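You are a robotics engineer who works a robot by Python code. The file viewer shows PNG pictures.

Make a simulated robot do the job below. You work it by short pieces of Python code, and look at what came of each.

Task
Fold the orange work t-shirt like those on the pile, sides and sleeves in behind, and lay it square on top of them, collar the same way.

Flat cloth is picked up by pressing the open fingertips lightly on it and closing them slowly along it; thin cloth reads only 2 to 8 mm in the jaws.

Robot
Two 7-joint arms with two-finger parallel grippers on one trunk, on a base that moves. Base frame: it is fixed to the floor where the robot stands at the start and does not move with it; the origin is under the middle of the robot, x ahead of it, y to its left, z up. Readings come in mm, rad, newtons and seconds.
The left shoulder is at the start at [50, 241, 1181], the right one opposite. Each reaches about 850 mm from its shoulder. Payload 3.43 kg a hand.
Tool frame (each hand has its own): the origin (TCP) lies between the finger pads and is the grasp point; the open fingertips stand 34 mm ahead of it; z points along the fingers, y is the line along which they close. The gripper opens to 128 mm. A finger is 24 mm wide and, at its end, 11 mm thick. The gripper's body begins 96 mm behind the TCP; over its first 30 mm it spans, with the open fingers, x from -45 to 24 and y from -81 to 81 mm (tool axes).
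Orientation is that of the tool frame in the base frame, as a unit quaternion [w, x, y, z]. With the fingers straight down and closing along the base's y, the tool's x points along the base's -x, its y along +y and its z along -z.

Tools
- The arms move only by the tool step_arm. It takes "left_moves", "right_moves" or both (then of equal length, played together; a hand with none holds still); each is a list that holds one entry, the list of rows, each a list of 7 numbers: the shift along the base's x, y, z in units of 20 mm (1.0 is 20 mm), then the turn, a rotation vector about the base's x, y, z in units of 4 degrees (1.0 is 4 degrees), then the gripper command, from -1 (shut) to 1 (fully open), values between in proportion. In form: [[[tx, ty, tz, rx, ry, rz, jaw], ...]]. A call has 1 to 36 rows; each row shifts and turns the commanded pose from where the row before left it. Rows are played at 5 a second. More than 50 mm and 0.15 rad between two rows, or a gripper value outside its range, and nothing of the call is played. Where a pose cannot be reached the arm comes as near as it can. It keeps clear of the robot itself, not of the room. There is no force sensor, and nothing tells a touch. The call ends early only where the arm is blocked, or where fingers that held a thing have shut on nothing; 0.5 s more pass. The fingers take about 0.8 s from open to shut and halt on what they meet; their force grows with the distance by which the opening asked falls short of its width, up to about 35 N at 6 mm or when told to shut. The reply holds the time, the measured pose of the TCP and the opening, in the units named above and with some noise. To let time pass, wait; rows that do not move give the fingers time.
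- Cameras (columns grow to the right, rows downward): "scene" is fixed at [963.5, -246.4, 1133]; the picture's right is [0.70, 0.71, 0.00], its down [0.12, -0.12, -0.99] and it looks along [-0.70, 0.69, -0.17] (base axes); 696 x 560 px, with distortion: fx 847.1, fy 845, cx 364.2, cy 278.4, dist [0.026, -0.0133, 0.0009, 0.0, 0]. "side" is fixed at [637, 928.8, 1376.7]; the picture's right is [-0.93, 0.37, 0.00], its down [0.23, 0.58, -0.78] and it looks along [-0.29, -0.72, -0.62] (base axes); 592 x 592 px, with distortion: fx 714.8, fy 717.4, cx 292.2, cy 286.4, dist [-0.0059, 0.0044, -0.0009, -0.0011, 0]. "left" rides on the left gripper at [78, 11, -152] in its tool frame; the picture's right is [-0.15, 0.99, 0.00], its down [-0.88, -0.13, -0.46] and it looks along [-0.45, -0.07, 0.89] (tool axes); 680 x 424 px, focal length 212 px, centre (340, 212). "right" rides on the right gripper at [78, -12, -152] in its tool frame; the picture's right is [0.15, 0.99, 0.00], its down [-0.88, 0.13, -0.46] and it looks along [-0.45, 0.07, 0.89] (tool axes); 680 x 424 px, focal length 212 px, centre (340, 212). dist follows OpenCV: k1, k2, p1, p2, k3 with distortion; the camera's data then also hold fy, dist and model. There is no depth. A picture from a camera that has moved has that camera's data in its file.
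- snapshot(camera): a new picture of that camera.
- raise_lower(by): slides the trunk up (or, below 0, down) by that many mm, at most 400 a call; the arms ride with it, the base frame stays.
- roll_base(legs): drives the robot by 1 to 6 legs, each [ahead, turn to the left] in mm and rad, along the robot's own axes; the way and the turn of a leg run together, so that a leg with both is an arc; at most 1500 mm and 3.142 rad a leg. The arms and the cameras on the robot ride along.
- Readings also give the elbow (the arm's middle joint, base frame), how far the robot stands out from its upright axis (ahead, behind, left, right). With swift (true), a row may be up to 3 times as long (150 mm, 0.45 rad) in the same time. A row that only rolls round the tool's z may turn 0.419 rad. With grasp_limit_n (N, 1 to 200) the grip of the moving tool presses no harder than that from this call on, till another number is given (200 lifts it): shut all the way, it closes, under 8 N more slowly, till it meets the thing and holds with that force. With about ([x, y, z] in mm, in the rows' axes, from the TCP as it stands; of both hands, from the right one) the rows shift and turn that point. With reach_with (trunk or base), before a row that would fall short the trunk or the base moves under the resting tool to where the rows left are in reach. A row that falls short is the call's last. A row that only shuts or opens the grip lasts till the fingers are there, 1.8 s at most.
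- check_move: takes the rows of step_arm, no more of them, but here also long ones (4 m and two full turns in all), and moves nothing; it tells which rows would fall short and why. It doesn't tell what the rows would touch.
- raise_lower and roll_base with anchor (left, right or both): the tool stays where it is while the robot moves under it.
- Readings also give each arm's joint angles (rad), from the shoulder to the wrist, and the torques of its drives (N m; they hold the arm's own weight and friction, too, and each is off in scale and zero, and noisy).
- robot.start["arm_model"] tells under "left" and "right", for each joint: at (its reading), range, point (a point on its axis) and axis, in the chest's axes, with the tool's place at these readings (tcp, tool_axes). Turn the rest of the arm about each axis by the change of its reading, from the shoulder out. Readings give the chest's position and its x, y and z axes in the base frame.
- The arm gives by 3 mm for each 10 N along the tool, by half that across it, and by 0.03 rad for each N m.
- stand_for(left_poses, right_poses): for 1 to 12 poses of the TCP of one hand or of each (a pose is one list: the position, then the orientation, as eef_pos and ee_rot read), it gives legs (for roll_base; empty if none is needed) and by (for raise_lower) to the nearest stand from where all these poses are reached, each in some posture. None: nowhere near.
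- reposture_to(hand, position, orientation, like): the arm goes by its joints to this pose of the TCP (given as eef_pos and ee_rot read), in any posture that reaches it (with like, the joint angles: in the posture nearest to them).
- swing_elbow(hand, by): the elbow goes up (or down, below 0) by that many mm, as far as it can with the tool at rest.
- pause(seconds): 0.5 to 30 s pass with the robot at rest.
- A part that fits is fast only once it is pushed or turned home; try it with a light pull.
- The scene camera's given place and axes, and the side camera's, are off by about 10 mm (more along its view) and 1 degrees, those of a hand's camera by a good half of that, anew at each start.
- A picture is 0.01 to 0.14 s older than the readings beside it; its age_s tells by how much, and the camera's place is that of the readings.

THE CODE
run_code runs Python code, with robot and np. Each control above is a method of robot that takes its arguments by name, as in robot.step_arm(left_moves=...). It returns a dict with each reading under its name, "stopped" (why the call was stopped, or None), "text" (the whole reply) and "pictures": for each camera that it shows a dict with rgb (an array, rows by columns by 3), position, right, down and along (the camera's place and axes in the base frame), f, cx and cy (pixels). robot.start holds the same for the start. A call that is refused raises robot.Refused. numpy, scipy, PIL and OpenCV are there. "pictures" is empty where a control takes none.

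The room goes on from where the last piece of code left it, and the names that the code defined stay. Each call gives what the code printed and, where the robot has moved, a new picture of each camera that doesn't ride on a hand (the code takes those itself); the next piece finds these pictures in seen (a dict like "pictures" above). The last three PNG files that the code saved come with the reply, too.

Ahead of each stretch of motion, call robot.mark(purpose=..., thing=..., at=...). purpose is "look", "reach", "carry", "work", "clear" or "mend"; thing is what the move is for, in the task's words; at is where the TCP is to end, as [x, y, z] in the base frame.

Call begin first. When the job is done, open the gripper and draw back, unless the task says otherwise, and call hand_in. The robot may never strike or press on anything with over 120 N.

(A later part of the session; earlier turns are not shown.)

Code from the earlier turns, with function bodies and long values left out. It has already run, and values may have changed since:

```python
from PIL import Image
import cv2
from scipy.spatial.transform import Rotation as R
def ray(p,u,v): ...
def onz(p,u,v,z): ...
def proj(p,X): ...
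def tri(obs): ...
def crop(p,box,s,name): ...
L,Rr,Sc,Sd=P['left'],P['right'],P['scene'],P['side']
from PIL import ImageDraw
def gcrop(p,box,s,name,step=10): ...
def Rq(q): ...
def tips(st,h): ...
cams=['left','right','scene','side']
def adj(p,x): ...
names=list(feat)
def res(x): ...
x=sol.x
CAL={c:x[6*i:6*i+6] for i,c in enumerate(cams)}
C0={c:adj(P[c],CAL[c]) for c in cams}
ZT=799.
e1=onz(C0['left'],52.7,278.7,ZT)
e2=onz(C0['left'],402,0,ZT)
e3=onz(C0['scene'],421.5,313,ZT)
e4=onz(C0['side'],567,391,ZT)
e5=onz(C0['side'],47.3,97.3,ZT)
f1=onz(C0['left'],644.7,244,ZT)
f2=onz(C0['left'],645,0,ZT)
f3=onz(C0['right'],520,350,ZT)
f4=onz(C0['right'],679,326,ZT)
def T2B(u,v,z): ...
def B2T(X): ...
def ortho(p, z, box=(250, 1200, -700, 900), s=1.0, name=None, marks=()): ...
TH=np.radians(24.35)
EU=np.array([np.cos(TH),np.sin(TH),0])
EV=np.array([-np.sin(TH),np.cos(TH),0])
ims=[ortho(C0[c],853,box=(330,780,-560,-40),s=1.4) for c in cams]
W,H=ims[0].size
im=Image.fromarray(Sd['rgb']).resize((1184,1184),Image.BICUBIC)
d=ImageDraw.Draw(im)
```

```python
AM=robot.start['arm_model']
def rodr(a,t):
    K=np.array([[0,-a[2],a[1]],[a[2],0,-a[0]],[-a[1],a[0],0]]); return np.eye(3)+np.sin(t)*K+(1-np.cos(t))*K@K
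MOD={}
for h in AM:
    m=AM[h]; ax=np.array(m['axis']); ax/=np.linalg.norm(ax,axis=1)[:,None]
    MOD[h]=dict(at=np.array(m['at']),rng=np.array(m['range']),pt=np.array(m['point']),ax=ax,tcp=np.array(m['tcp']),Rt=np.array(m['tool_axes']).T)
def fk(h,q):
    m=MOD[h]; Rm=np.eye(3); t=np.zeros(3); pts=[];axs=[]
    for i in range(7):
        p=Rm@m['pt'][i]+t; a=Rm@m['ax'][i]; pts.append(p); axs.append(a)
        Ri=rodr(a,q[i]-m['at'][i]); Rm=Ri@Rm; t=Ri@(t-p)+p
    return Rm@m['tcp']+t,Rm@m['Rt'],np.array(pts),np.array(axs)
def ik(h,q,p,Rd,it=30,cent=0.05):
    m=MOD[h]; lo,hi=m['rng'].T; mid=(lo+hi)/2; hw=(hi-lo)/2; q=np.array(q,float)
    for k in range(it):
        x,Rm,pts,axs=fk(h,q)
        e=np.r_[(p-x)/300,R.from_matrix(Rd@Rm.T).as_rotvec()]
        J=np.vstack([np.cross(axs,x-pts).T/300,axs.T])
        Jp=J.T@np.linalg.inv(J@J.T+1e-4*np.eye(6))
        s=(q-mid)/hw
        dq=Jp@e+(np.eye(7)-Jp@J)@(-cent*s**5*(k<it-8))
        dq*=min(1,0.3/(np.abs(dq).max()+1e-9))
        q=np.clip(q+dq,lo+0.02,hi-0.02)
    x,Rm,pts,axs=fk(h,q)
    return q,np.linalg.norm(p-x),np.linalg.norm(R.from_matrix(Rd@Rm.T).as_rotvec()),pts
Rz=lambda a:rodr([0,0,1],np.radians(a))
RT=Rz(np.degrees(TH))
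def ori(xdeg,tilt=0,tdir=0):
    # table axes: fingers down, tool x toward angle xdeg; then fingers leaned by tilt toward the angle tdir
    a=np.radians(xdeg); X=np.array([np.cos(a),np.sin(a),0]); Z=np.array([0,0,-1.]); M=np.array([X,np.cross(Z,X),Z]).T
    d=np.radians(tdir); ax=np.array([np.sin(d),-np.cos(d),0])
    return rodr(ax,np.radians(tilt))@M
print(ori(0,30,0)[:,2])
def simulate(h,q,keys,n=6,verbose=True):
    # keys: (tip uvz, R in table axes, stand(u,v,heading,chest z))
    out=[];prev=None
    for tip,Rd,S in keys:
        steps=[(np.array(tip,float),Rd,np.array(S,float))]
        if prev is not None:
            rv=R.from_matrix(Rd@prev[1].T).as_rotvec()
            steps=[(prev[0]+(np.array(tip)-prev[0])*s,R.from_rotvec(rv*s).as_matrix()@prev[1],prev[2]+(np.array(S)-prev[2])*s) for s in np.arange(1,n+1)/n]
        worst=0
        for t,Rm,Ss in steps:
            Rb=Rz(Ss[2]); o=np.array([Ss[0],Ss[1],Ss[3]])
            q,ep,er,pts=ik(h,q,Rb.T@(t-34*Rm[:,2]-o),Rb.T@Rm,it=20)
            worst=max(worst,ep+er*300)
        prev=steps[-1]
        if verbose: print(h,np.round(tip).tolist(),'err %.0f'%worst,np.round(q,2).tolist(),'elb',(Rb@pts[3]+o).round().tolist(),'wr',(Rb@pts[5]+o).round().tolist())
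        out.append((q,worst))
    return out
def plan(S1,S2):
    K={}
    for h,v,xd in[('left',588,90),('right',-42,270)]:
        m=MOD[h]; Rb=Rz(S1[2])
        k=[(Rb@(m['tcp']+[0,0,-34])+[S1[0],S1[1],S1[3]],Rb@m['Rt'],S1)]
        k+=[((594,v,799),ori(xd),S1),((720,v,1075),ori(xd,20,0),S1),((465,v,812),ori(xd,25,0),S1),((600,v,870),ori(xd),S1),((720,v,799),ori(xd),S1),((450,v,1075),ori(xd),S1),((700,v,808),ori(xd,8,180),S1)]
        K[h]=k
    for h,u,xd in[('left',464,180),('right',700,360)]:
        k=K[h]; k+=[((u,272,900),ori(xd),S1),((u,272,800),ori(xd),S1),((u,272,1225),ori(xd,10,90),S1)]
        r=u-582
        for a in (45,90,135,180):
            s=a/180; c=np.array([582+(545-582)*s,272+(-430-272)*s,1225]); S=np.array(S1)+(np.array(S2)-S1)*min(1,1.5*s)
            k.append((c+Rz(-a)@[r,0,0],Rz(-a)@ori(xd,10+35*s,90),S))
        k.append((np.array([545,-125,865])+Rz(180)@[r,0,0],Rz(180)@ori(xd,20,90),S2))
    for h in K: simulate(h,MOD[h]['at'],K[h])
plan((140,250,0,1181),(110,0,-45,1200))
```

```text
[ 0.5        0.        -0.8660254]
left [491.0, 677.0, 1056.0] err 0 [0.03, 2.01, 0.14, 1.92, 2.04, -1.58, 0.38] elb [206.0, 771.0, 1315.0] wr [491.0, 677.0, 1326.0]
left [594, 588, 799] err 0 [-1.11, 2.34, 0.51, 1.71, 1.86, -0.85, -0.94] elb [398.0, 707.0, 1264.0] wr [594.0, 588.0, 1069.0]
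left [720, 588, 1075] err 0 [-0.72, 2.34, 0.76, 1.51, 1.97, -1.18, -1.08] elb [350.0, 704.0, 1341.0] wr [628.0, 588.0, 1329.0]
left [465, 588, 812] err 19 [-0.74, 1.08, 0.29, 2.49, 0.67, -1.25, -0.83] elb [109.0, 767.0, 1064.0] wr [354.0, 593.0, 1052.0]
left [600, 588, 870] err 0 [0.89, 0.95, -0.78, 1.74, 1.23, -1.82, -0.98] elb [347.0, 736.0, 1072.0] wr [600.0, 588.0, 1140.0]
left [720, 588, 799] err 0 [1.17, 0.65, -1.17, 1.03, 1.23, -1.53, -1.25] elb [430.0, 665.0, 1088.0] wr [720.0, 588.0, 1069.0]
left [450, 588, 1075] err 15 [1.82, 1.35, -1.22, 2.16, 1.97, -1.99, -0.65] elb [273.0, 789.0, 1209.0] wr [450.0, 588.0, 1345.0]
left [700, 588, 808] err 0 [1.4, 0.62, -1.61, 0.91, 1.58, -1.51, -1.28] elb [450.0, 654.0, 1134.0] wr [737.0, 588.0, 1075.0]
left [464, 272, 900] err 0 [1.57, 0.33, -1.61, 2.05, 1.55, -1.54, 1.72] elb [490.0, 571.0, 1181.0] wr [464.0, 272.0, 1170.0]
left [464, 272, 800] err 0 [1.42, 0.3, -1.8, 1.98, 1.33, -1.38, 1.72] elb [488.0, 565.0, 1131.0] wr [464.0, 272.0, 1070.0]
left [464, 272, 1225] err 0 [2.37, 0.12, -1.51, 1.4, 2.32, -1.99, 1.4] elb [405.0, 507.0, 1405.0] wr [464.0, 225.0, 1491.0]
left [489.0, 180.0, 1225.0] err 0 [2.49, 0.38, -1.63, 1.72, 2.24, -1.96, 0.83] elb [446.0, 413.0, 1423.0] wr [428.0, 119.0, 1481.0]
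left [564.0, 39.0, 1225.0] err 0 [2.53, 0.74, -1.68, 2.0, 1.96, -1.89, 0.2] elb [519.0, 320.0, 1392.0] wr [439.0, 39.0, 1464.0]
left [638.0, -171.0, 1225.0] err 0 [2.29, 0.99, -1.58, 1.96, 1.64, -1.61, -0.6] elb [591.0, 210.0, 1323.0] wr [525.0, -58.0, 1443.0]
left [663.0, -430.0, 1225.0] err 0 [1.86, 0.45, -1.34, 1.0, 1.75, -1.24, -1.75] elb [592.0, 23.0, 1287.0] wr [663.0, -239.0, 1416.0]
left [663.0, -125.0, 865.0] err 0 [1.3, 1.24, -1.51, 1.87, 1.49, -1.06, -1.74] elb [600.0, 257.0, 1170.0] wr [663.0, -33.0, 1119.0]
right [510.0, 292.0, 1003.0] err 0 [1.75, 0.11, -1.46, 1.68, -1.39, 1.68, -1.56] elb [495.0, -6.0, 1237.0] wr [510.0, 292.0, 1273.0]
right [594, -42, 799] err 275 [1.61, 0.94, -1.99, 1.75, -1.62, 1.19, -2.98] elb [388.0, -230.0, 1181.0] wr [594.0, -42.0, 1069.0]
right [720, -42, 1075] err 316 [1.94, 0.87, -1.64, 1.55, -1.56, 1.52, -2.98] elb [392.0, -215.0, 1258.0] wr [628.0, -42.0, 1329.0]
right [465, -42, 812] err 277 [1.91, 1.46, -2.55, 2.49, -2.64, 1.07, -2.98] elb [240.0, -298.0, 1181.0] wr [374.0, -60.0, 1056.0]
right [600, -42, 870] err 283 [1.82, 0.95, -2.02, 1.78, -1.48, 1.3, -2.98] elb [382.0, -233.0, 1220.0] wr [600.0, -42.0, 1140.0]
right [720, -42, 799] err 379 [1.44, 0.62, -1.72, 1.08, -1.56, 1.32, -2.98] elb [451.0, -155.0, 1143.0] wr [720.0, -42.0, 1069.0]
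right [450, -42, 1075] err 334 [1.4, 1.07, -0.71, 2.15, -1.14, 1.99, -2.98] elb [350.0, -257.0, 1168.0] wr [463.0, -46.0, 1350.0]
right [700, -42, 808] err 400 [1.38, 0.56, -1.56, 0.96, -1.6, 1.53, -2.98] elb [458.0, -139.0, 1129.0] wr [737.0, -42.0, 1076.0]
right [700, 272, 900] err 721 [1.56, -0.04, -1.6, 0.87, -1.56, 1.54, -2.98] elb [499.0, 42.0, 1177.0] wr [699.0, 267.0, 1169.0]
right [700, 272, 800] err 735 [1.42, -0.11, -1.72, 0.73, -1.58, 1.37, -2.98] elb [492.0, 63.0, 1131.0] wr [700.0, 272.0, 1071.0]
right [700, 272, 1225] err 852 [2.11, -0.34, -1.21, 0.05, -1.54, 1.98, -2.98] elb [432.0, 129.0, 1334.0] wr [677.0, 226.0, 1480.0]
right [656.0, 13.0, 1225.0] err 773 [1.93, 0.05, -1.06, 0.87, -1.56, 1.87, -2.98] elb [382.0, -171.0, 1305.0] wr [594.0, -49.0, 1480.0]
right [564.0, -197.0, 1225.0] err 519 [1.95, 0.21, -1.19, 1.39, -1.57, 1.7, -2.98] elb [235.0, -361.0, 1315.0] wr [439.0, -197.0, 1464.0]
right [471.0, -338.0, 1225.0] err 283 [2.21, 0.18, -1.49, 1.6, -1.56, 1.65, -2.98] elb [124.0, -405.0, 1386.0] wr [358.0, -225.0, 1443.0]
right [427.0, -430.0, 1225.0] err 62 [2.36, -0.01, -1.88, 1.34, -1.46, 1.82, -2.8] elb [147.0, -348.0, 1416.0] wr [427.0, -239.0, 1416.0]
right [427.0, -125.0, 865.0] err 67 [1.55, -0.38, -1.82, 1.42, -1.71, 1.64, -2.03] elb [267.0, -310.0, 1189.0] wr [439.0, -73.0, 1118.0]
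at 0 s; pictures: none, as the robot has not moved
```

```python
def ony(p,u,v,y):
    o,d=ray(p,u,v); return o+d*(y-o[1])/d[1]
for y in (150,170,190,210):
    print(y,'LR',ony(C0['side'],552,160,y).round(),'LF',ony(C0['side'],455,188,y).round(),'RF',ony(C0['side'],369,108,-y).round(),'hip',ony(C0['side'],511,229,y).round(), 'scene pelvis',ony(C0['scene'],42,402,y).round())
def plan(S1,S1b,S2,un=430,tl=(70,50),verbose=True):
    K={}; uf=un+276; uc=un+138
    for h,v,xd in[('left',588,90),('right',-42,90)]:
        m=MOD[h]; Rb=Rz(S1[2])
        k=[(Rb@(m['tcp']+[0,0,-34])+[S1[0],S1[1],S1[3]],Rb@m['Rt'],S1)]
        k+=[((594,v,799),ori(xd),S1),((uf,v,1075),ori(xd,15,0),S1),((un+22,v,810),ori(xd,15,0),S1),((600,v,870),ori(xd),S1),((uf,v,799),ori(xd),S1),((un+10,v,1075),ori(xd,10,0),S1),((uf-22,v,808),ori(xd,8,180),S1)]
        K[h]=k
    for h,r,xd,t in[('left',-118,180,tl[0]),('right',118,180,tl[1])]:
        u=uc+r
        k=K[h]; k+=[((u,272,900),ori(xd),S1b),((u,272,800),ori(xd),S1b),((u,272,1215),ori(xd,30,90),S1b)]
        for a in (45,90,135,180):
            s=a/180; c=np.array([uc+(545-uc)*s,272+(-430-272)*s,1215]); S=np.array(S1b)+(np.array(S2)-S1b)*min(1,1.5*s)
            k.append((c+Rz(-a)@[r,0,0],Rz(-a)@ori(xd,30+(t-30)*s,90),S))
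        k.append((np.array([545,-125,865])+Rz(180)@[r,0,0],Rz(180)@ori(xd,25,90),S2))
    for h in K: simulate(h,MOD[h]['at'],K[h])
plan((120,190,0,1181),(120,190,15,1181),(120,190,-55,1215))
```

```text
150 LR [-134.  150.  815.] LF [ 44. 150. 802.] RF [  40. -150.  800.] hip [-85. 150. 694.] scene pelvis [ 60. 150. 813.]
170 LR [-114.  170.  829.] LF [ 59. 170. 817.] RF [  29. -170.  789.] hip [-67. 170. 712.] scene pelvis [ 13. 170. 797.]
190 LR [-95. 190. 843.] LF [ 74. 190. 831.] RF [  18. -190.  779.] hip [-48. 190. 729.] scene pelvis [-33. 190. 781.]
210 LR [-75. 210. 858.] LF [ 89. 210. 846.] RF [   7. -210.  768.] hip [-30. 210. 746.] scene pelvis [-80. 210. 765.]
left [471.0, 617.0, 1056.0] err 0 [0.03, 2.01, 0.14, 1.92, 2.04, -1.58, 0.38] elb [186.0, 711.0, 1315.0] wr [471.0, 617.0, 1326.0]
left [594, 588, 799] err 0 [-1.13, 2.29, 0.49, 1.54, 1.97, -0.88, -1.19] elb [368.0, 659.0, 1255.0] wr [594.0, 588.0, 1069.0]
left [706, 588, 1075] err 0 [-0.78, 2.35, 0.74, 1.27, 2.06, -1.3, -1.32] elb [340.0, 643.0, 1332.0] wr [636.0, 588.0, 1336.0]
left [452, 588, 810] err 0 [-0.61, 1.09, 0.4, 2.3, 0.99, -1.41, -1.09] elb [108.0, 710.0, 1060.0] wr [382.0, 588.0, 1071.0]
left [600, 588, 870] err 0 [0.89, 0.99, -0.74, 1.57, 1.21, -1.8, -1.18] elb [321.0, 683.0, 1079.0] wr [600.0, 588.0, 1140.0]
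left [706, 588, 799] err 0 [1.17, 0.67, -1.1, 0.88, 1.2, -1.53, -1.43] elb [407.0, 610.0, 1090.0] wr [706.0, 588.0, 1069.0]
left [440, 588, 1075] err 0 [1.47, 1.59, -0.85, 2.19, 1.84, -1.92, -0.92] elb [181.0, 741.0, 1193.0] wr [393.0, 588.0, 1341.0]
left [684, 588, 808] err 0 [1.31, 0.63, -1.38, 0.74, 1.42, -1.58, -1.47] elb [424.0, 598.0, 1117.0] wr [721.0, 588.0, 1075.0]
left [450, 272, 900] err 0 [1.49, 0.23, -1.53, 1.93, 1.51, -1.61, 1.43] elb [387.0, 566.0, 1158.0] wr [450.0, 272.0, 1170.0]
left [450, 272, 800] err 0 [1.4, 0.22, -1.77, 1.86, 1.34, -1.4, 1.42] elb [385.0, 560.0, 1126.0] wr [450.0, 272.0, 1070.0]
left [450, 272, 1215] err 12 [2.59, -0.24, -1.84, 1.18, 2.38, -1.99, 0.95] elb [284.0, 387.0, 1431.0] wr [450.0, 137.0, 1449.0]
left [479.0, 180.0, 1215.0] err 3 [2.59, -0.03, -1.75, 1.63, 2.14, -1.94, 0.83] elb [372.0, 356.0, 1455.0] wr [356.0, 57.0, 1422.0]
left [556.0, 39.0, 1215.0] err 0 [2.55, 0.28, -1.86, 2.0, 1.73, -1.77, 0.56] elb [486.0, 299.0, 1455.0] wr [350.0, 39.0, 1389.0]
left [634.0, -171.0, 1215.0] err 0 [2.22, 0.79, -1.85, 2.07, 1.01, -1.39, -0.06] elb [623.0, 252.0, 1351.0] wr [469.0, -6.0, 1350.0]
left [663.0, -430.0, 1215.0] err 0 [1.67, 0.42, -1.41, 0.88, 1.77, -0.58, -1.84] elb [600.0, 111.0, 1246.0] wr [663.0, -176.0, 1307.0]
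left [663.0, -125.0, 865.0] err 0 [1.37, 1.0, -1.62, 1.63, 1.42, -0.92, -1.52] elb [654.0, 282.0, 1176.0] wr [663.0, -11.0, 1110.0]
right [490.0, 232.0, 1003.0] err 0 [1.75, 0.11, -1.46, 1.68, -1.39, 1.68, -1.56] elb [475.0, -66.0, 1237.0] wr [490.0, 232.0, 1273.0]
right [594, -42, 799] err 0 [1.47, 0.79, -1.79, 1.67, -1.67, 1.29, -0.66] elb [401.0, -257.0, 1154.0] wr [594.0, -42.0, 1069.0]
right [706, -42, 1075] err 0 [1.92, 0.67, -1.62, 1.41, -1.5, 1.59, -0.84] elb [410.0, -228.0, 1268.0] wr [636.0, -42.0, 1336.0]
right [452, -42, 810] err 0 [1.37, 1.14, -1.87, 2.47, -2.28, 1.31, -0.11] elb [313.0, -325.0, 1146.0] wr [382.0, -42.0, 1071.0]
right [600, -42, 870] err 0 [1.53, 0.81, -1.65, 1.7, -1.61, 1.47, -0.68] elb [398.0, -262.0, 1170.0] wr [600.0, -42.0, 1140.0]
right [706, -42, 799] err 0 [1.41, 0.5, -1.66, 1.05, -1.61, 1.35, -1.01] elb [448.0, -182.0, 1134.0] wr [706.0, -42.0, 1069.0]
right [440, -42, 1075] err 0 [2.08, 1.1, -1.45, 2.34, -1.16, 1.76, -0.28] elb [307.0, -319.0, 1261.0] wr [393.0, -42.0, 1341.0]
right [684, -42, 808] err 0 [1.46, 0.44, -1.75, 0.94, -1.45, 1.45, -1.08] elb [457.0, -166.0, 1146.0] wr [722.0, -42.0, 1075.0]
right [686, 272, 900] err 0 [1.61, 0.19, -1.68, 1.06, -1.49, 1.5, -2.02] elb [539.0, 11.0, 1190.0] wr [686.0, 272.0, 1170.0]
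right [686, 272, 800] err 0 [1.44, 0.16, -1.73, 0.98, -1.58, 1.35, -2.05] elb [534.0, 21.0, 1136.0] wr [686.0, 272.0, 1070.0]
right [686, 272, 1215] err 0 [1.98, 0.41, -1.37, 1.0, -1.12, 1.64, -2.12] elb [515.0, -62.0, 1301.0] wr [686.0, 137.0, 1449.0]
right [646.0, 13.0, 1215.0] err 0 [2.01, 0.62, -1.44, 1.46, -1.2, 1.38, -1.62] elb [322.0, -264.0, 1309.0] wr [536.0, -96.0, 1436.0]
right [556.0, -197.0, 1215.0] err 0 [2.02, 0.56, -1.5, 1.57, -1.46, 1.23, -1.13] elb [116.0, -299.0, 1327.0] wr [383.0, -197.0, 1422.0]
right [467.0, -338.0, 1215.0] err 0 [2.06, 0.32, -1.63, 1.48, -1.78, 1.29, -0.51] elb [40.0, -251.0, 1357.0] wr [332.0, -203.0, 1406.0]
right [427.0, -430.0, 1215.0] err 0 [2.08, -0.02, -1.86, 0.97, -1.87, 1.59, -0.06] elb [129.0, -199.0, 1360.0] wr [427.0, -223.0, 1389.0]
right [427.0, -125.0, 865.0] err 0 [1.6, -0.26, -1.95, 1.42, -1.81, 1.49, 0.77] elb [200.0, -176.0, 1217.0] wr [427.0, -11.0, 1110.0]
at 0 s; pictures: none, as the robot has not moved
```

```python
ST=dict(robot.start)
def upd(r):
    for k,v in r.items():
        if k not in('pictures','text'): ST[k]=v
    return r
def pose(h):
    Rm=RT.T@Rq(ST[h+'_ee_rot']).as_matrix(); p=B2T(np.array(ST[h+'_eef_pos'],float))
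    return p+34*Rm[:,2],Rm
def stand():
    x_,y_,a=ST['robot x, y, heading']; u,v,_=B2T(np.array([x_,y_,0.])); return np.array([u,v,np.degrees(a-TH),ST['chest position'][2]])
def show():
    print('t',ST['clock'],'stopped',ST['stopped'],'stand',stand().round(1))
    for h in('left','right'):
        p,Rm=pose(h); print(h,'tip',p.round(1),'z',Rm[:,2].round(2),'x',Rm[:,0].round(2),'w',ST[h+'_gripper_width'],'q',np.round(ST[h+'_joint angles'],2).tolist(),'tq',ST[h+'_joint torques'],'elb',B2T(np.array(ST[h+'_elbow'],float)).round())
def snap(c):
    r=robot.snapshot(camera=c); upd({k:v for k,v in r.items() if k!='stopped'}); return adj(r['pictures'][c],CAL[c])
s=stand(); d=np.array([150,160])-s[:2]; a=np.degrees(np.arctan2(d[1],d[0]))
robot.mark(purpose='reach',thing='orange work t-shirt',at=T2B(594,585,833).round().tolist())
r=upd(robot.roll_base(legs=[[0,float(np.radians(a-s[2]))],[float(np.hypot(*d)),0],[0,float(np.radians(-a))]]))
print(r['text']); show()
```

```text
clock: 7.1
left_eef_pos: [186.6, 750.5, 1090.3]
left_ee_rot: [0.0, -0.229, 0.973, 0.0]
left_gripper_width: 128.1
left_joint angles: [0.026, 1.997, 0.157, 1.92, 2.033, -1.588, 0.38]
left_joint torques: [6.73, 9.0, 5.49, -2.47, -0.06, -0.03, 0.0]
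left_elbow: [-111.0, 708.0, 1312.0]
right_eef_pos: [376.0, 413.7, 1036.4]
right_ee_rot: [0.001, -0.23, 0.973, -0.001]
right_gripper_width: 128.1
right_joint angles: [1.677, 0.103, -1.393, 1.679, -1.445, 1.749, -1.546]
right_joint torques: [12.58, -1.82, 4.78, -0.87, 0.1, 0.17, 0.01]
right_elbow: [497.0, 144.0, 1217.0]
trunk travel left (down, up): [-352.0, 49.0]
robot x, y, heading: [64.8, 214.9, 0.463]
stands out: [420.0, 280.0, 590.0, 300.0]
chest position: [62.7, 211.4, 1180.9]
chest axes: [[0.8951, 0.4459, 0.0001], [-0.4459, 0.8951, -0.0002], [-0.0001, 0.0002, 1.0]]
t 7.1 stopped None stand [ 147.6  169.1    2.2 1180.9]
left tip [ 479.4  606.8 1056.3] z [ 0.  0. -1.] x [-1.   -0.04  0.  ] w 128.1 q [0.03, 2.0, 0.16, 1.92, 2.03, -1.59, 0.38] tq [6.73, 9.0, 5.49, -2.47, -0.06, -0.03, 0.0] elb [ 191.  691. 1312.]
right tip [ 513.2  221.8 1002.4] z [ 0. -0. -1.] x [-1.   -0.04 -0.  ] w 128.1 q [1.68, 0.1, -1.39, 1.68, -1.44, 1.75, -1.55] tq [12.58, -1.82, 4.78, -0.87, 0.1, 0.17, 0.01] elb [ 512.  -74. 1217.]
at 7 s; pictures: scene, side
```

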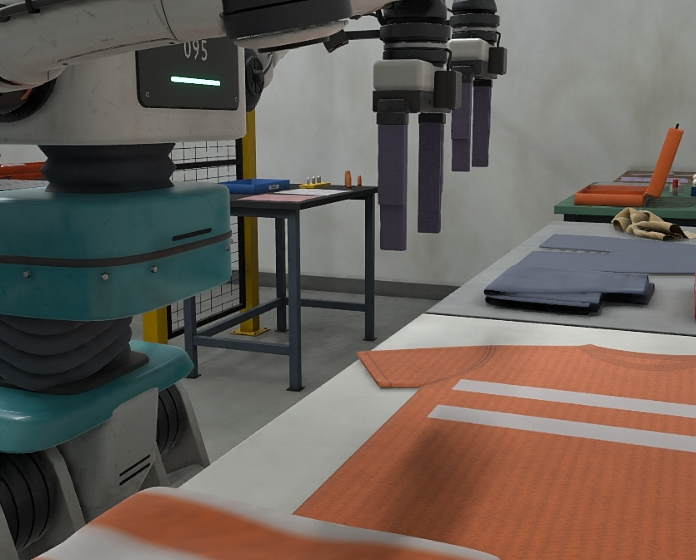

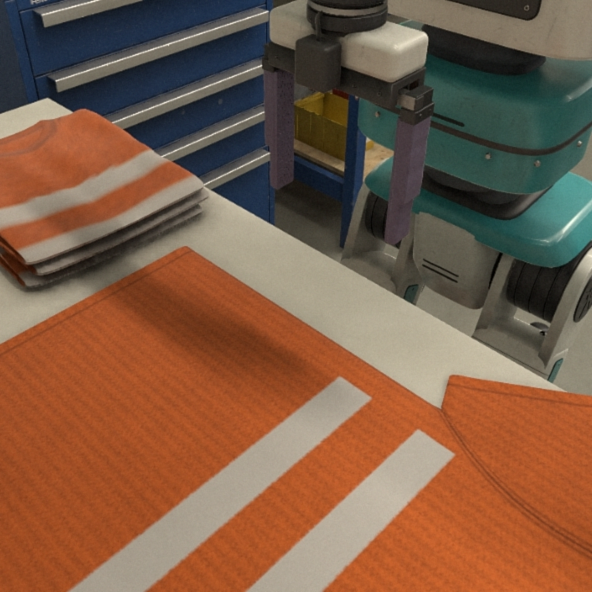

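```python
P1={}
for c in('left','right'):
    P1[c]=snap(c); print(ST['robot x, y, heading'],ST['left_eef_pos'],ST['right_eef_pos'])
mk=[(484.7,-60),(523.3,247.9),(523,400),(482.7,354.9),(520.2,580.6),(656.4,642),(436.8,334.8)]
ortho(P1['left'],801,box=(300,1000,-200,800),s=1.3,name='a.png',marks=mk)
ortho(P1['right'],801,box=(300,1000,-500,700),s=1.2,name='b.png',marks=mk)
from scipy.interpolate import PchipInterpolator, CubicSpline
CMD={}
def sync():
    for h in('left','right'):
        p,Rm=pose(h); CMD[h]=(p,Rm,ST[h+'_gripper_width'])
def rows_of(h,way,start=None):
    p,Rm,w=start or CMD[h]; rows=[]
    for p2,R2,w2 in way:
        d=RT@((np.array(p2)-34*R2[:,2])-(p-34*Rm[:,2])); rv=RT@R.from_matrix(R2@Rm.T).as_rotvec()
        rows.append([*map(float,d/20),*map(float,np.degrees(rv)/4),float(np.clip(w2/64-1,-1,1))]); p,Rm,w=np.array(p2,float),R2,w2
    return rows
def ease(n,k=0.3):
    t=(np.arange(n)+0.5)/n; v=np.minimum(1,np.minimum(t,1-t)/k+0.12); s=np.cumsum(v); return s/s[-1]
def path(h,keys,n,start=None,ts=None,k=0.3):
    # smooth path through keys (tip,R,w); ts = their places in 0..1
    ks=[start or CMD[h]]+list(keys); pts=np.array([k_[0] for k_ in ks],float)
    if ts is None:
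        l=np.r_[0,np.cumsum(np.linalg.norm(np.diff(pts,axis=0),axis=1)+1e-3)]; ts=l/l[-1]
    else: ts=np.r_[0,ts]
    f=PchipInterpolator(ts,pts); out=[]
    for s in ease(n,k):
        i=min(np.searchsorted(ts,s,side='right')-1,len(ks)-2); a=(s-ts[i])/(ts[i+1]-ts[i])
        rv=R.from_matrix(ks[i+1][1]@ks[i][1].T).as_rotvec()
        out.append((f(s),R.from_rotvec(rv*a).as_matrix()@ks[i][1],ks[i][2]+(ks[i+1][2]-ks[i][2])*a))
    return out
def play(W,check=False,**kw):
    a={h+'_moves':[rows_of(h,w)] for h,w in W.items()}
    for k,v in a.items():
        v=np.array(v[0]); print(k,len(v),'max step',(np.linalg.norm(v[:,:3],axis=1)*20).max().round(1),'max turn',(np.radians(np.linalg.norm(v[:,3:6],axis=1)*4)).max().round(3))
    if check:
        r=robot.check_move(**a); print(r['text']); return r
    r=upd(robot.step_arm(**a,**kw))
    for h,w in W.items(): CMD[h]=(np.array(w[-1][0],float),w[-1][1],w[-1][2])
    show()
    for h in W: print(h,'meas-cmd',(pose(h)[0]-CMD[h][0]).round(1))
    return r
sync()
VL,VR=586,-43
W={'left':path('left',[((590,VL,900),ori(95),64),((594,VL,818),ori(90),60)],16,ts=[0.72,1]),
   'right':path('right',[((590,VR+8,900),ori(95),64),((594,VR,818),ori(90),60)],16,ts=[0.72,1])}
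play(W,check=True)
```

```text
[64.8, 214.9, 0.463] [186.6, 750.5, 1090.3] [376.0, 413.7, 1036.4]
[64.8, 214.9, 0.463] [186.6, 750.5, 1090.3] [376.0, 413.7, 1036.4]
left_moves 16 max step 23.5 max turn 0.172
right_moves 16 max step 41.4 max turn 0.172
every row is in reach
at 7 s; pictures: scene, side, a.png, b.png
```

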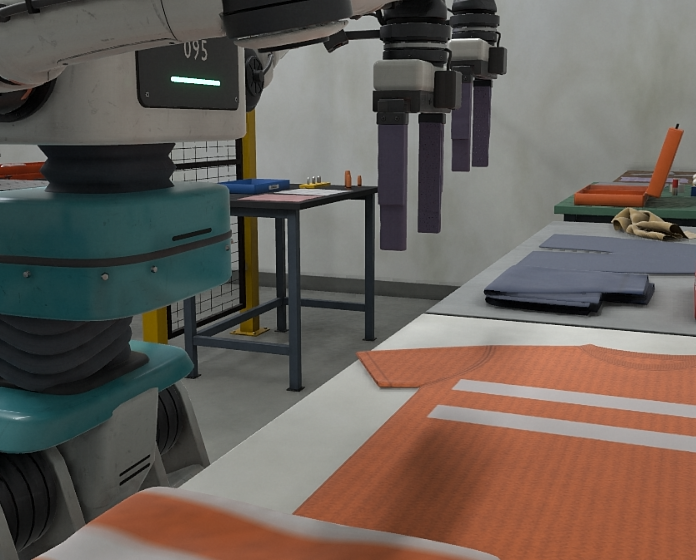

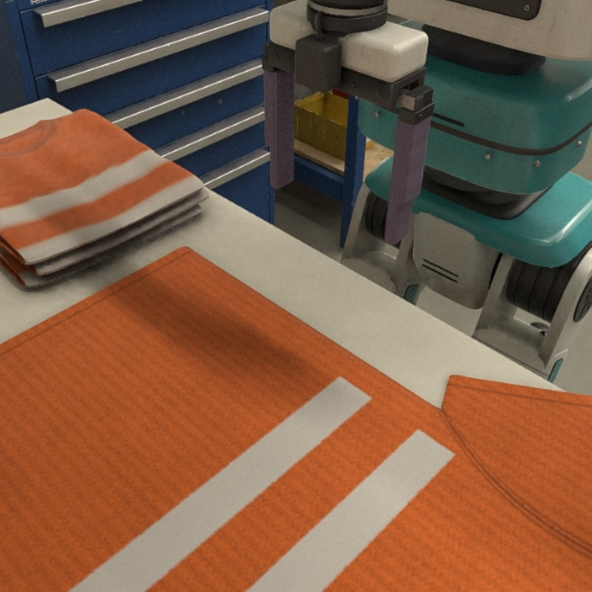

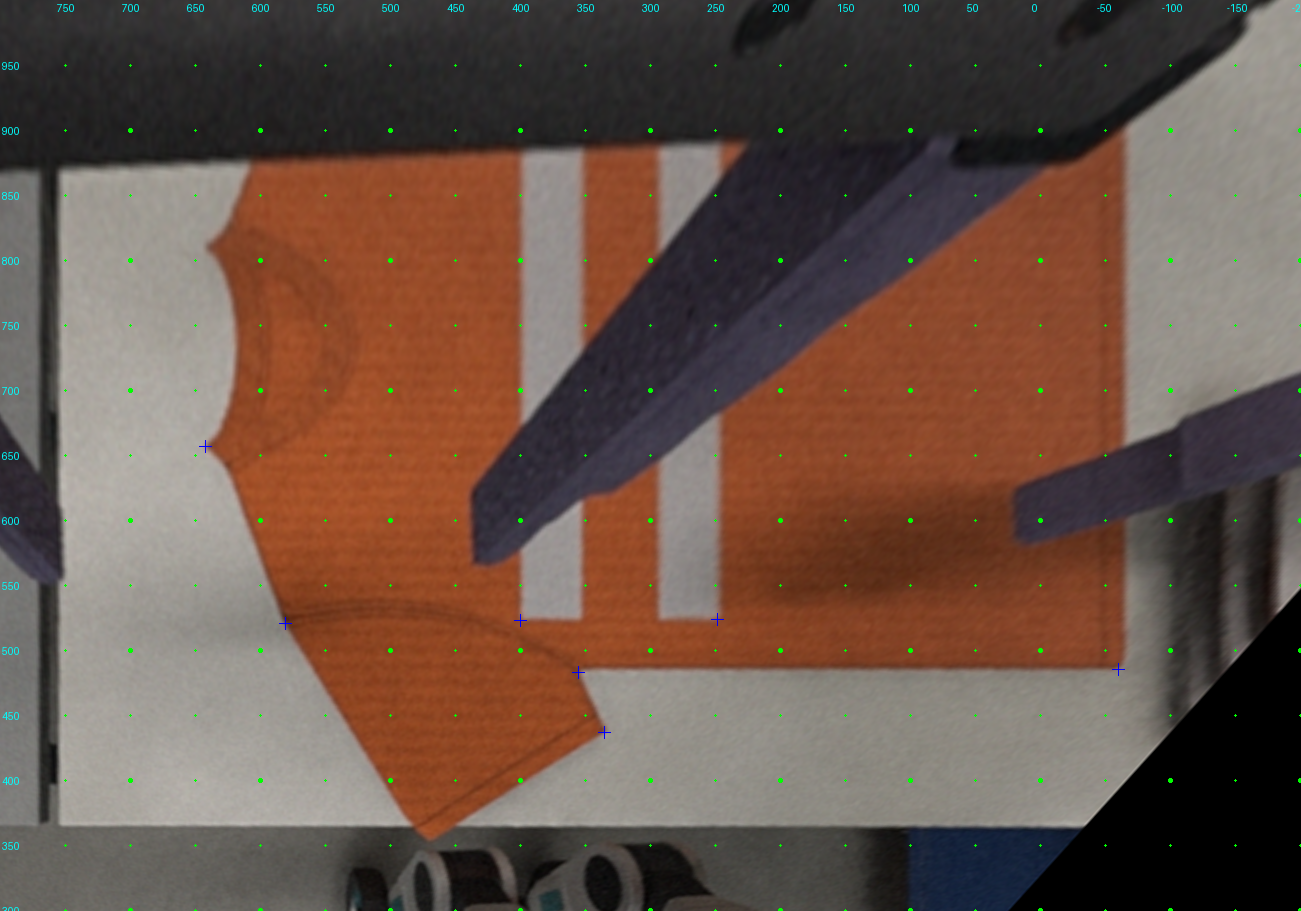

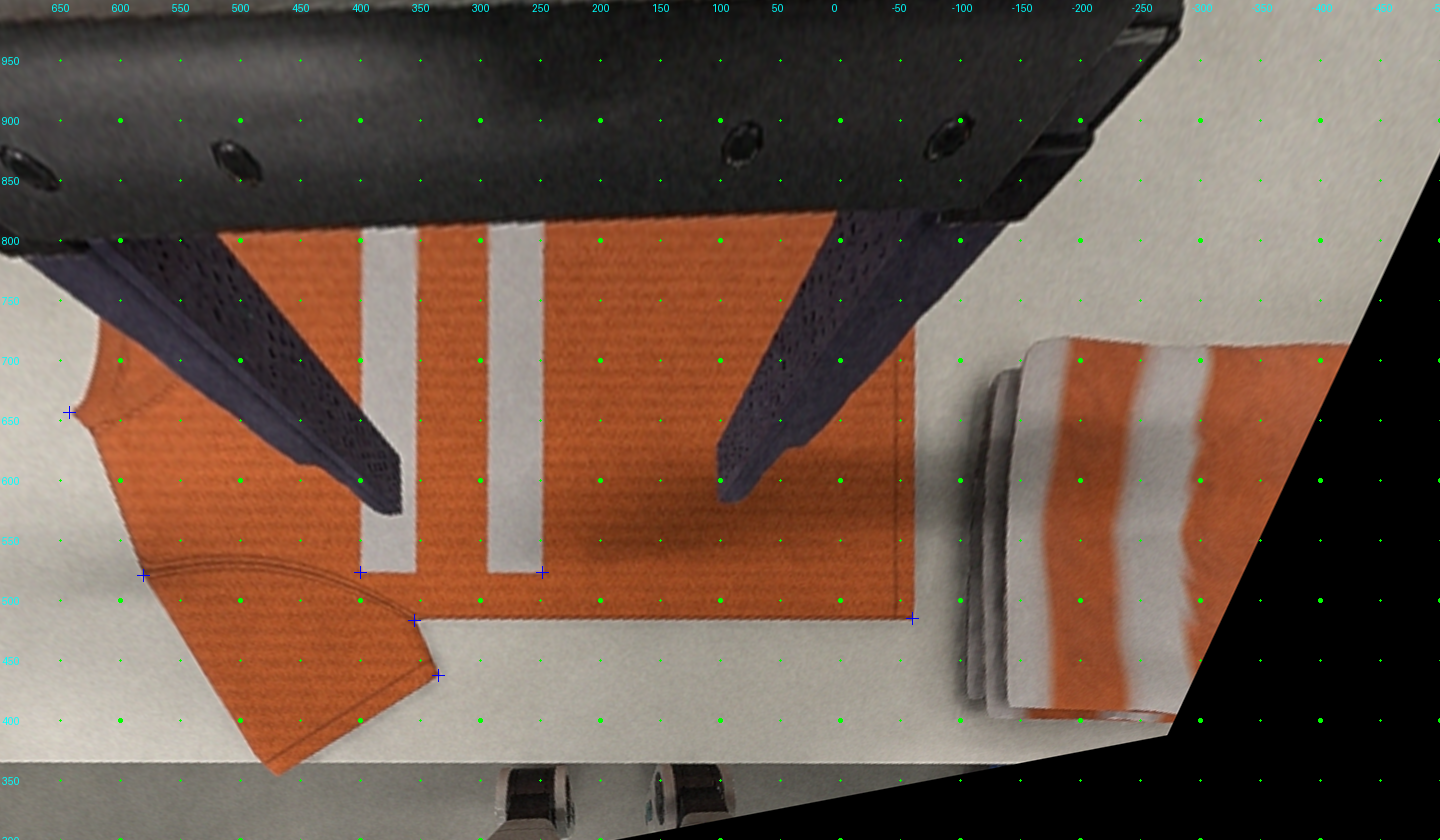

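```python
W={'left':path('left',[((590,VL,900),ori(100),68),((594,VL,816),ori(90),60)],18,ts=[0.75,1]),
   'right':path('right',[((590,VR+8,900),ori(100),68),((594,VR,816),ori(90),60)],18,ts=[0.75,1])}
robot.mark(purpose='reach',thing='orange work t-shirt, near fold line at shoulder and hem',at=T2B(594,VL,833).round().tolist())
play(W)
def hands(s=2,names=('a','b')):
    out={}
    for c,n in zip(('left','right'),names):
        out[c]=snap(c); Image.fromarray(out[c]['rgb'][:330]).resize((680*s,330*s),Image.BICUBIC).save(n+'.png')
    return out
P2=hands()
ortho(P2['right'],849,box=(330,780,-520,0),s=2,name='c.png')
```

```text
left_moves 18 max step 22.1 max turn 0.138
right_moves 18 max step 35.2 max turn 0.138
t 11.3 stopped None stand [ 147.6  169.1    2.2 1181.2]
left tip [594.2 586.2 816.5] z [-0. -0. -1.] x [ 0.  1. -0.] w 60.1 q [-1.07, 2.24, 0.48, 1.59, 1.94, -0.92, -1.22] tq [13.31, 3.35, 5.0, -1.6, -0.04, 0.03, 0.04] elb [ 361.  653. 1262.]
right tip [594.  -43.2 815.7] z [-0. -0. -1.] x [-0.  1. -0.] w 60.1 q [1.33, 0.86, -1.56, 1.83, -1.77, 1.44, -0.55] tq [11.01, -0.61, 4.49, 1.72, -0.02, 0.14, 0.01] elb [ 423. -286. 1129.]
left meas-cmd [0.2 0.2 0.5]
right meas-cmd [-0.  -0.2 -0.3]
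at 11 s; pictures: scene, side, a.png, b.png, c.png
```

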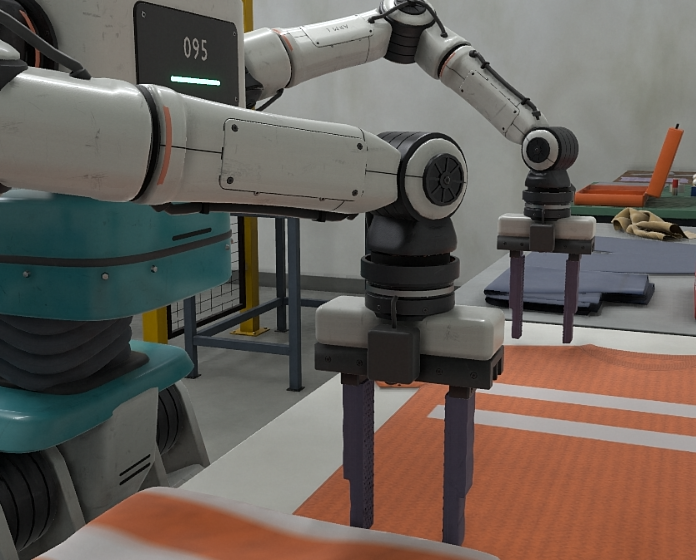

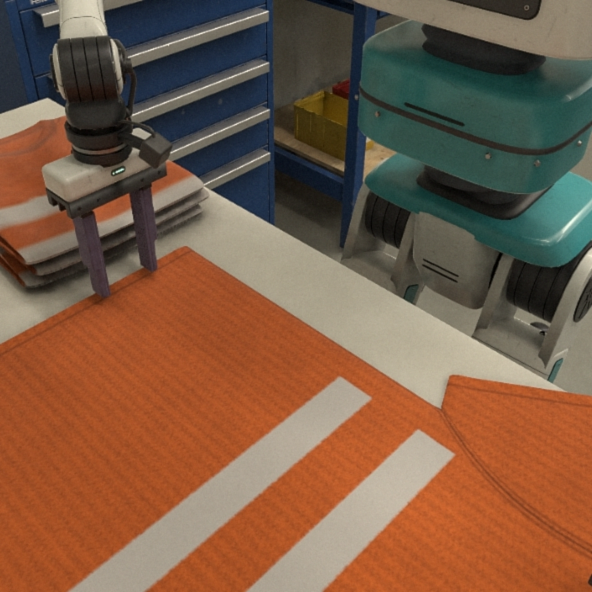

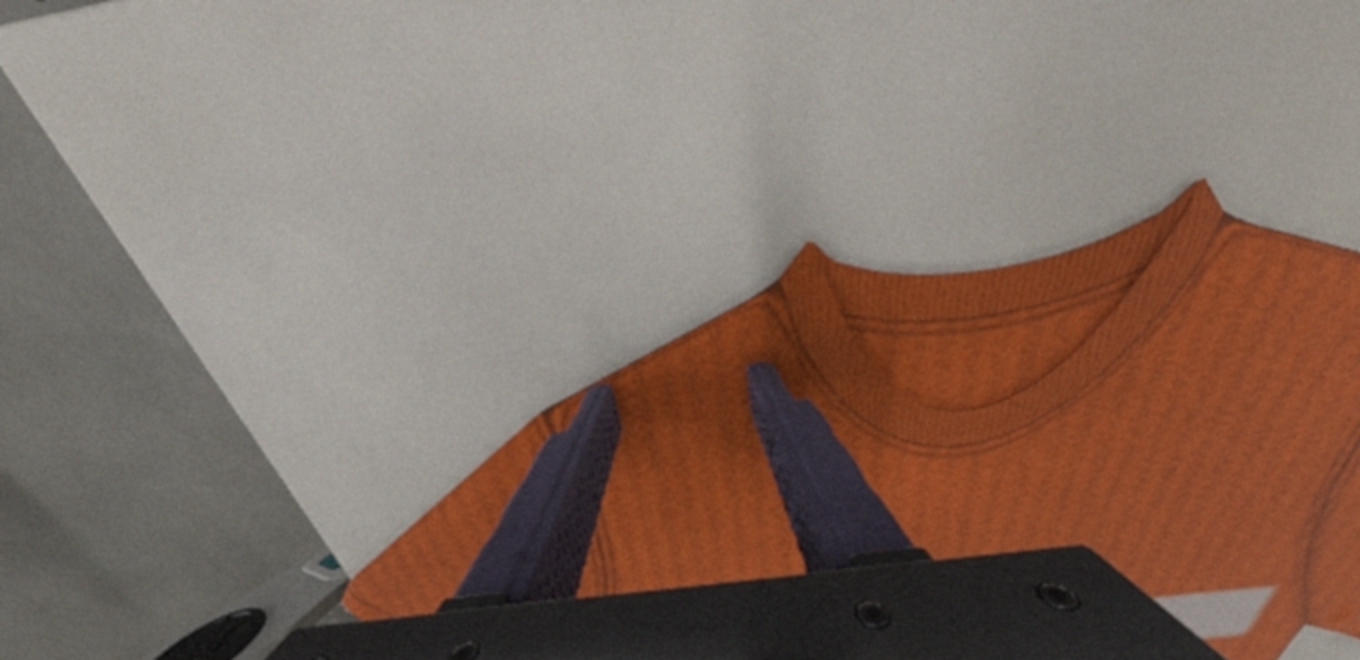

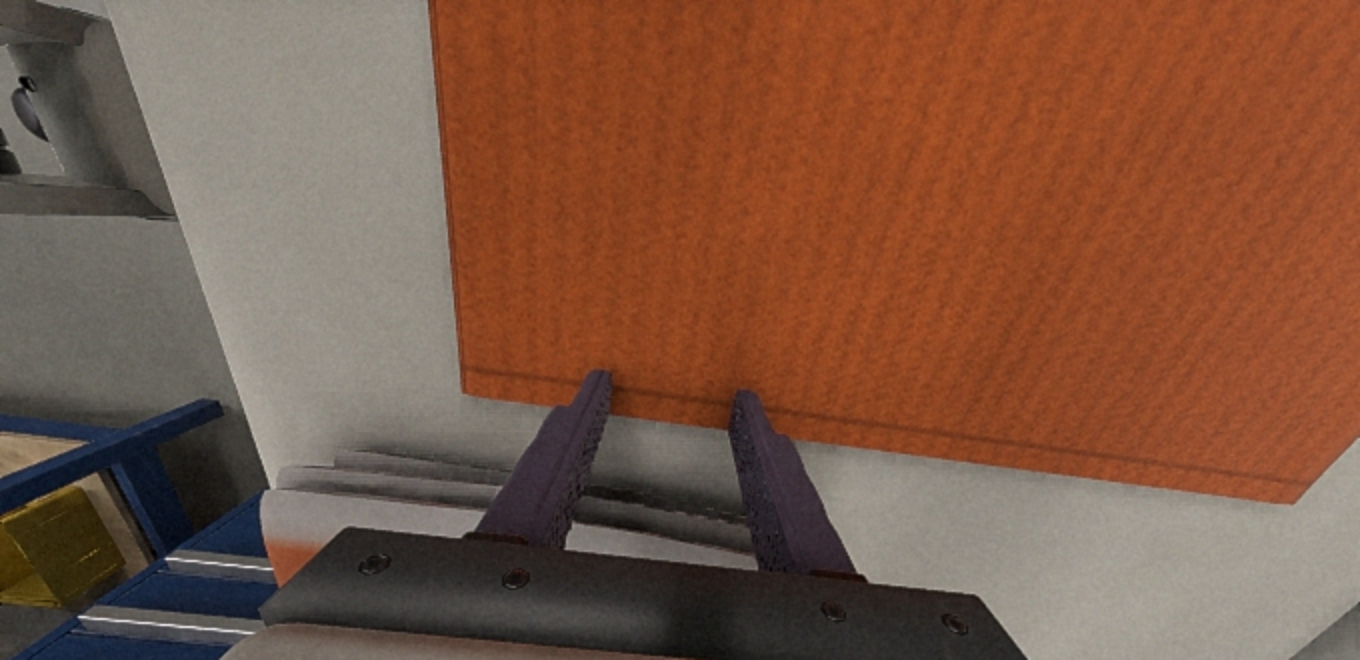

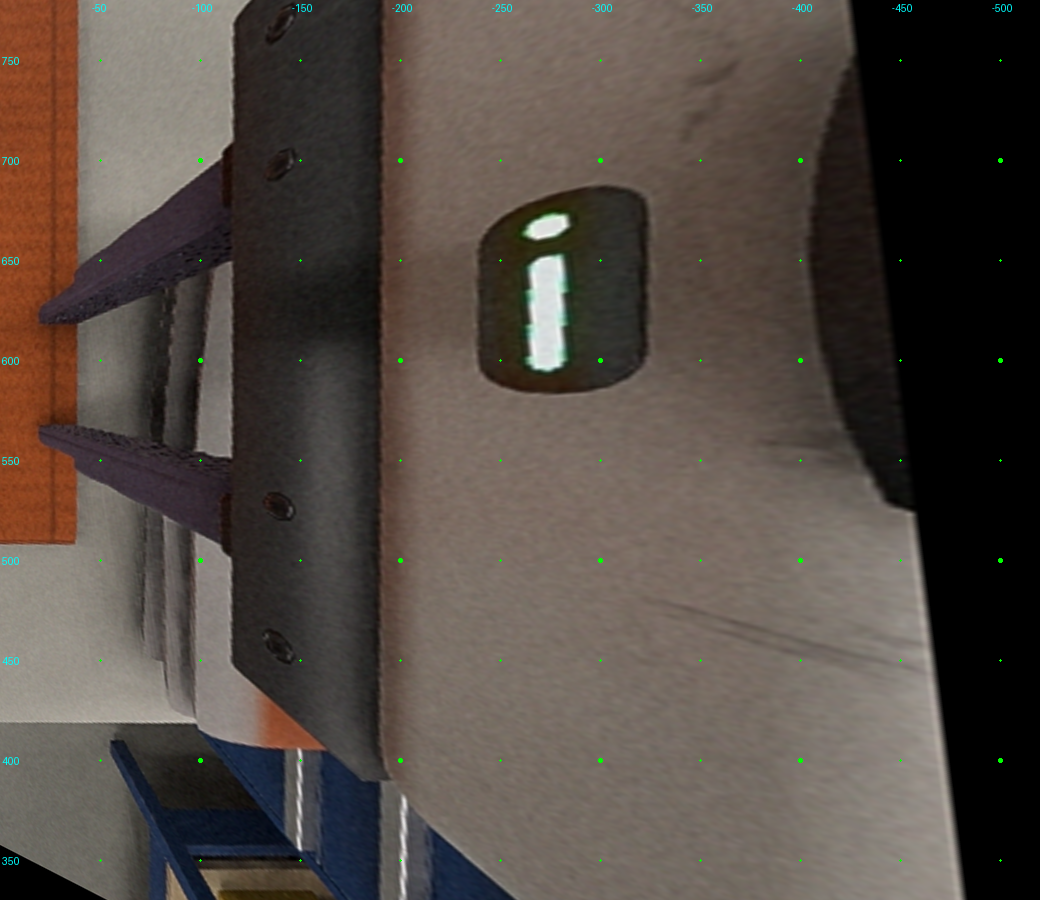

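```python
def force(h,t0,st=None):
    st=st or ST; q=np.array(st[h+'_joint angles']); x_,Rm,pts,axs=fk(h,q)
    J=np.cross(axs,x_-pts)/1000
    dt=np.array(st[h+'_joint torques'])-t0
    return -np.linalg.lstsq(J,dt,rcond=None)[0]
T0={h:np.array(ST[h+'_joint torques']) for h in('left','right')}
def down(zs,hs=('left','right')):
    return {h:[(np.r_[CMD[h][0][:2],z],CMD[h][1],CMD[h][2]) for z in zs] for h in hs}
play(down([810,804,800.5,799]))
for h in T0: print(h,force(h,T0[h]).round(1))
```

```text
left_moves 4 max step 6.0 max turn 0.0
right_moves 4 max step 6.0 max turn 0.0
t 12.5 stopped None stand [ 147.6  169.1    2.2 1181.4]
left tip [594.  586.3 801.8] z [ 0. -0. -1.] x [ 0.  1. -0.] w 60.1 q [-1.11, 2.25, 0.49, 1.57, 1.94, -0.89, -1.22] tq [9.67, 3.79, 4.21, -1.84, 0.06, 0.39, 0.01] elb [ 365.  651. 1255.]
right tip [593.8 -43.4 802.1] z [ 0.  0. -1.] x [-0.  1.  0.] w 60.1 q [1.3, 0.85, -1.57, 1.81, -1.8, 1.42, -0.56] tq [9.61, -1.39, 3.75, 0.13, -0.05, -0.13, -0.03] elb [ 422. -284. 1123.]
left meas-cmd [0.  0.3 2.8]
right meas-cmd [-0.2 -0.4  3.1]
left [-4.3  1.  11.6]
right [-3.7 -1.2  6.8]
at 13 s; pictures: scene, side
```

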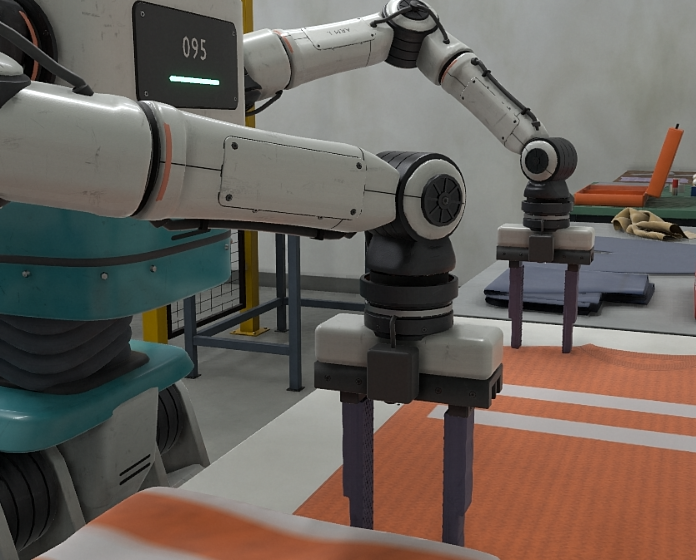

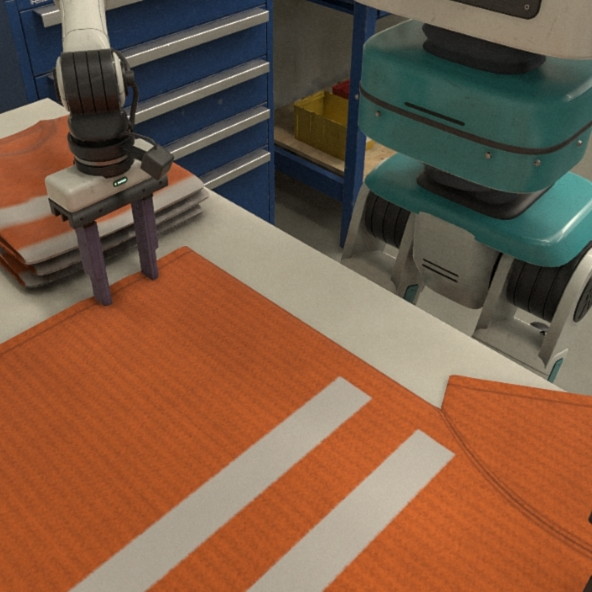

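```python
robot.mark(purpose='work',thing='orange work t-shirt: pinch the near fold line',at=T2B(594,VL,836).round().tolist())
def jaws(ws,hs=('left','right'),dz=0):
    return {h:[(CMD[h][0]+[0,0,dz],CMD[h][1],w) for w in ws] for h in hs}
play(jaws([53,46,39,32,25,18,11,4,0,0],dz=0.5))
P3=hands()
```

```text
left_moves 10 max step 0.5 max turn 0.0
right_moves 10 max step 0.5 max turn 0.0
t 18.5 stopped None stand [ 147.6  169.1    2.2 1181.2]
left tip [595.5 585.3 802. ] z [ 0. -0. -1.] x [ 0.  1. -0.] w 4.0 q [-1.11, 2.25, 0.49, 1.57, 1.94, -0.89, -1.22] tq [10.15, 2.71, 3.43, -1.22, -0.02, -0.17, 0.05] elb [ 366.  651. 1255.]
right tip [594.4 -42.7 802.2] z [ 0. -0. -1.] x [-0.  1. -0.] w 6.1 q [1.3, 0.85, -1.57, 1.82, -1.8, 1.42, -0.55] tq [9.06, -0.45, 3.28, 1.47, 0.13, 0.11, 0.06] elb [ 422. -284. 1122.]
left meas-cmd [ 1.5 -0.7  2.5]
right meas-cmd [0.4 0.3 2.7]
at 19 s; pictures: scene, side, a.png, b.png
```

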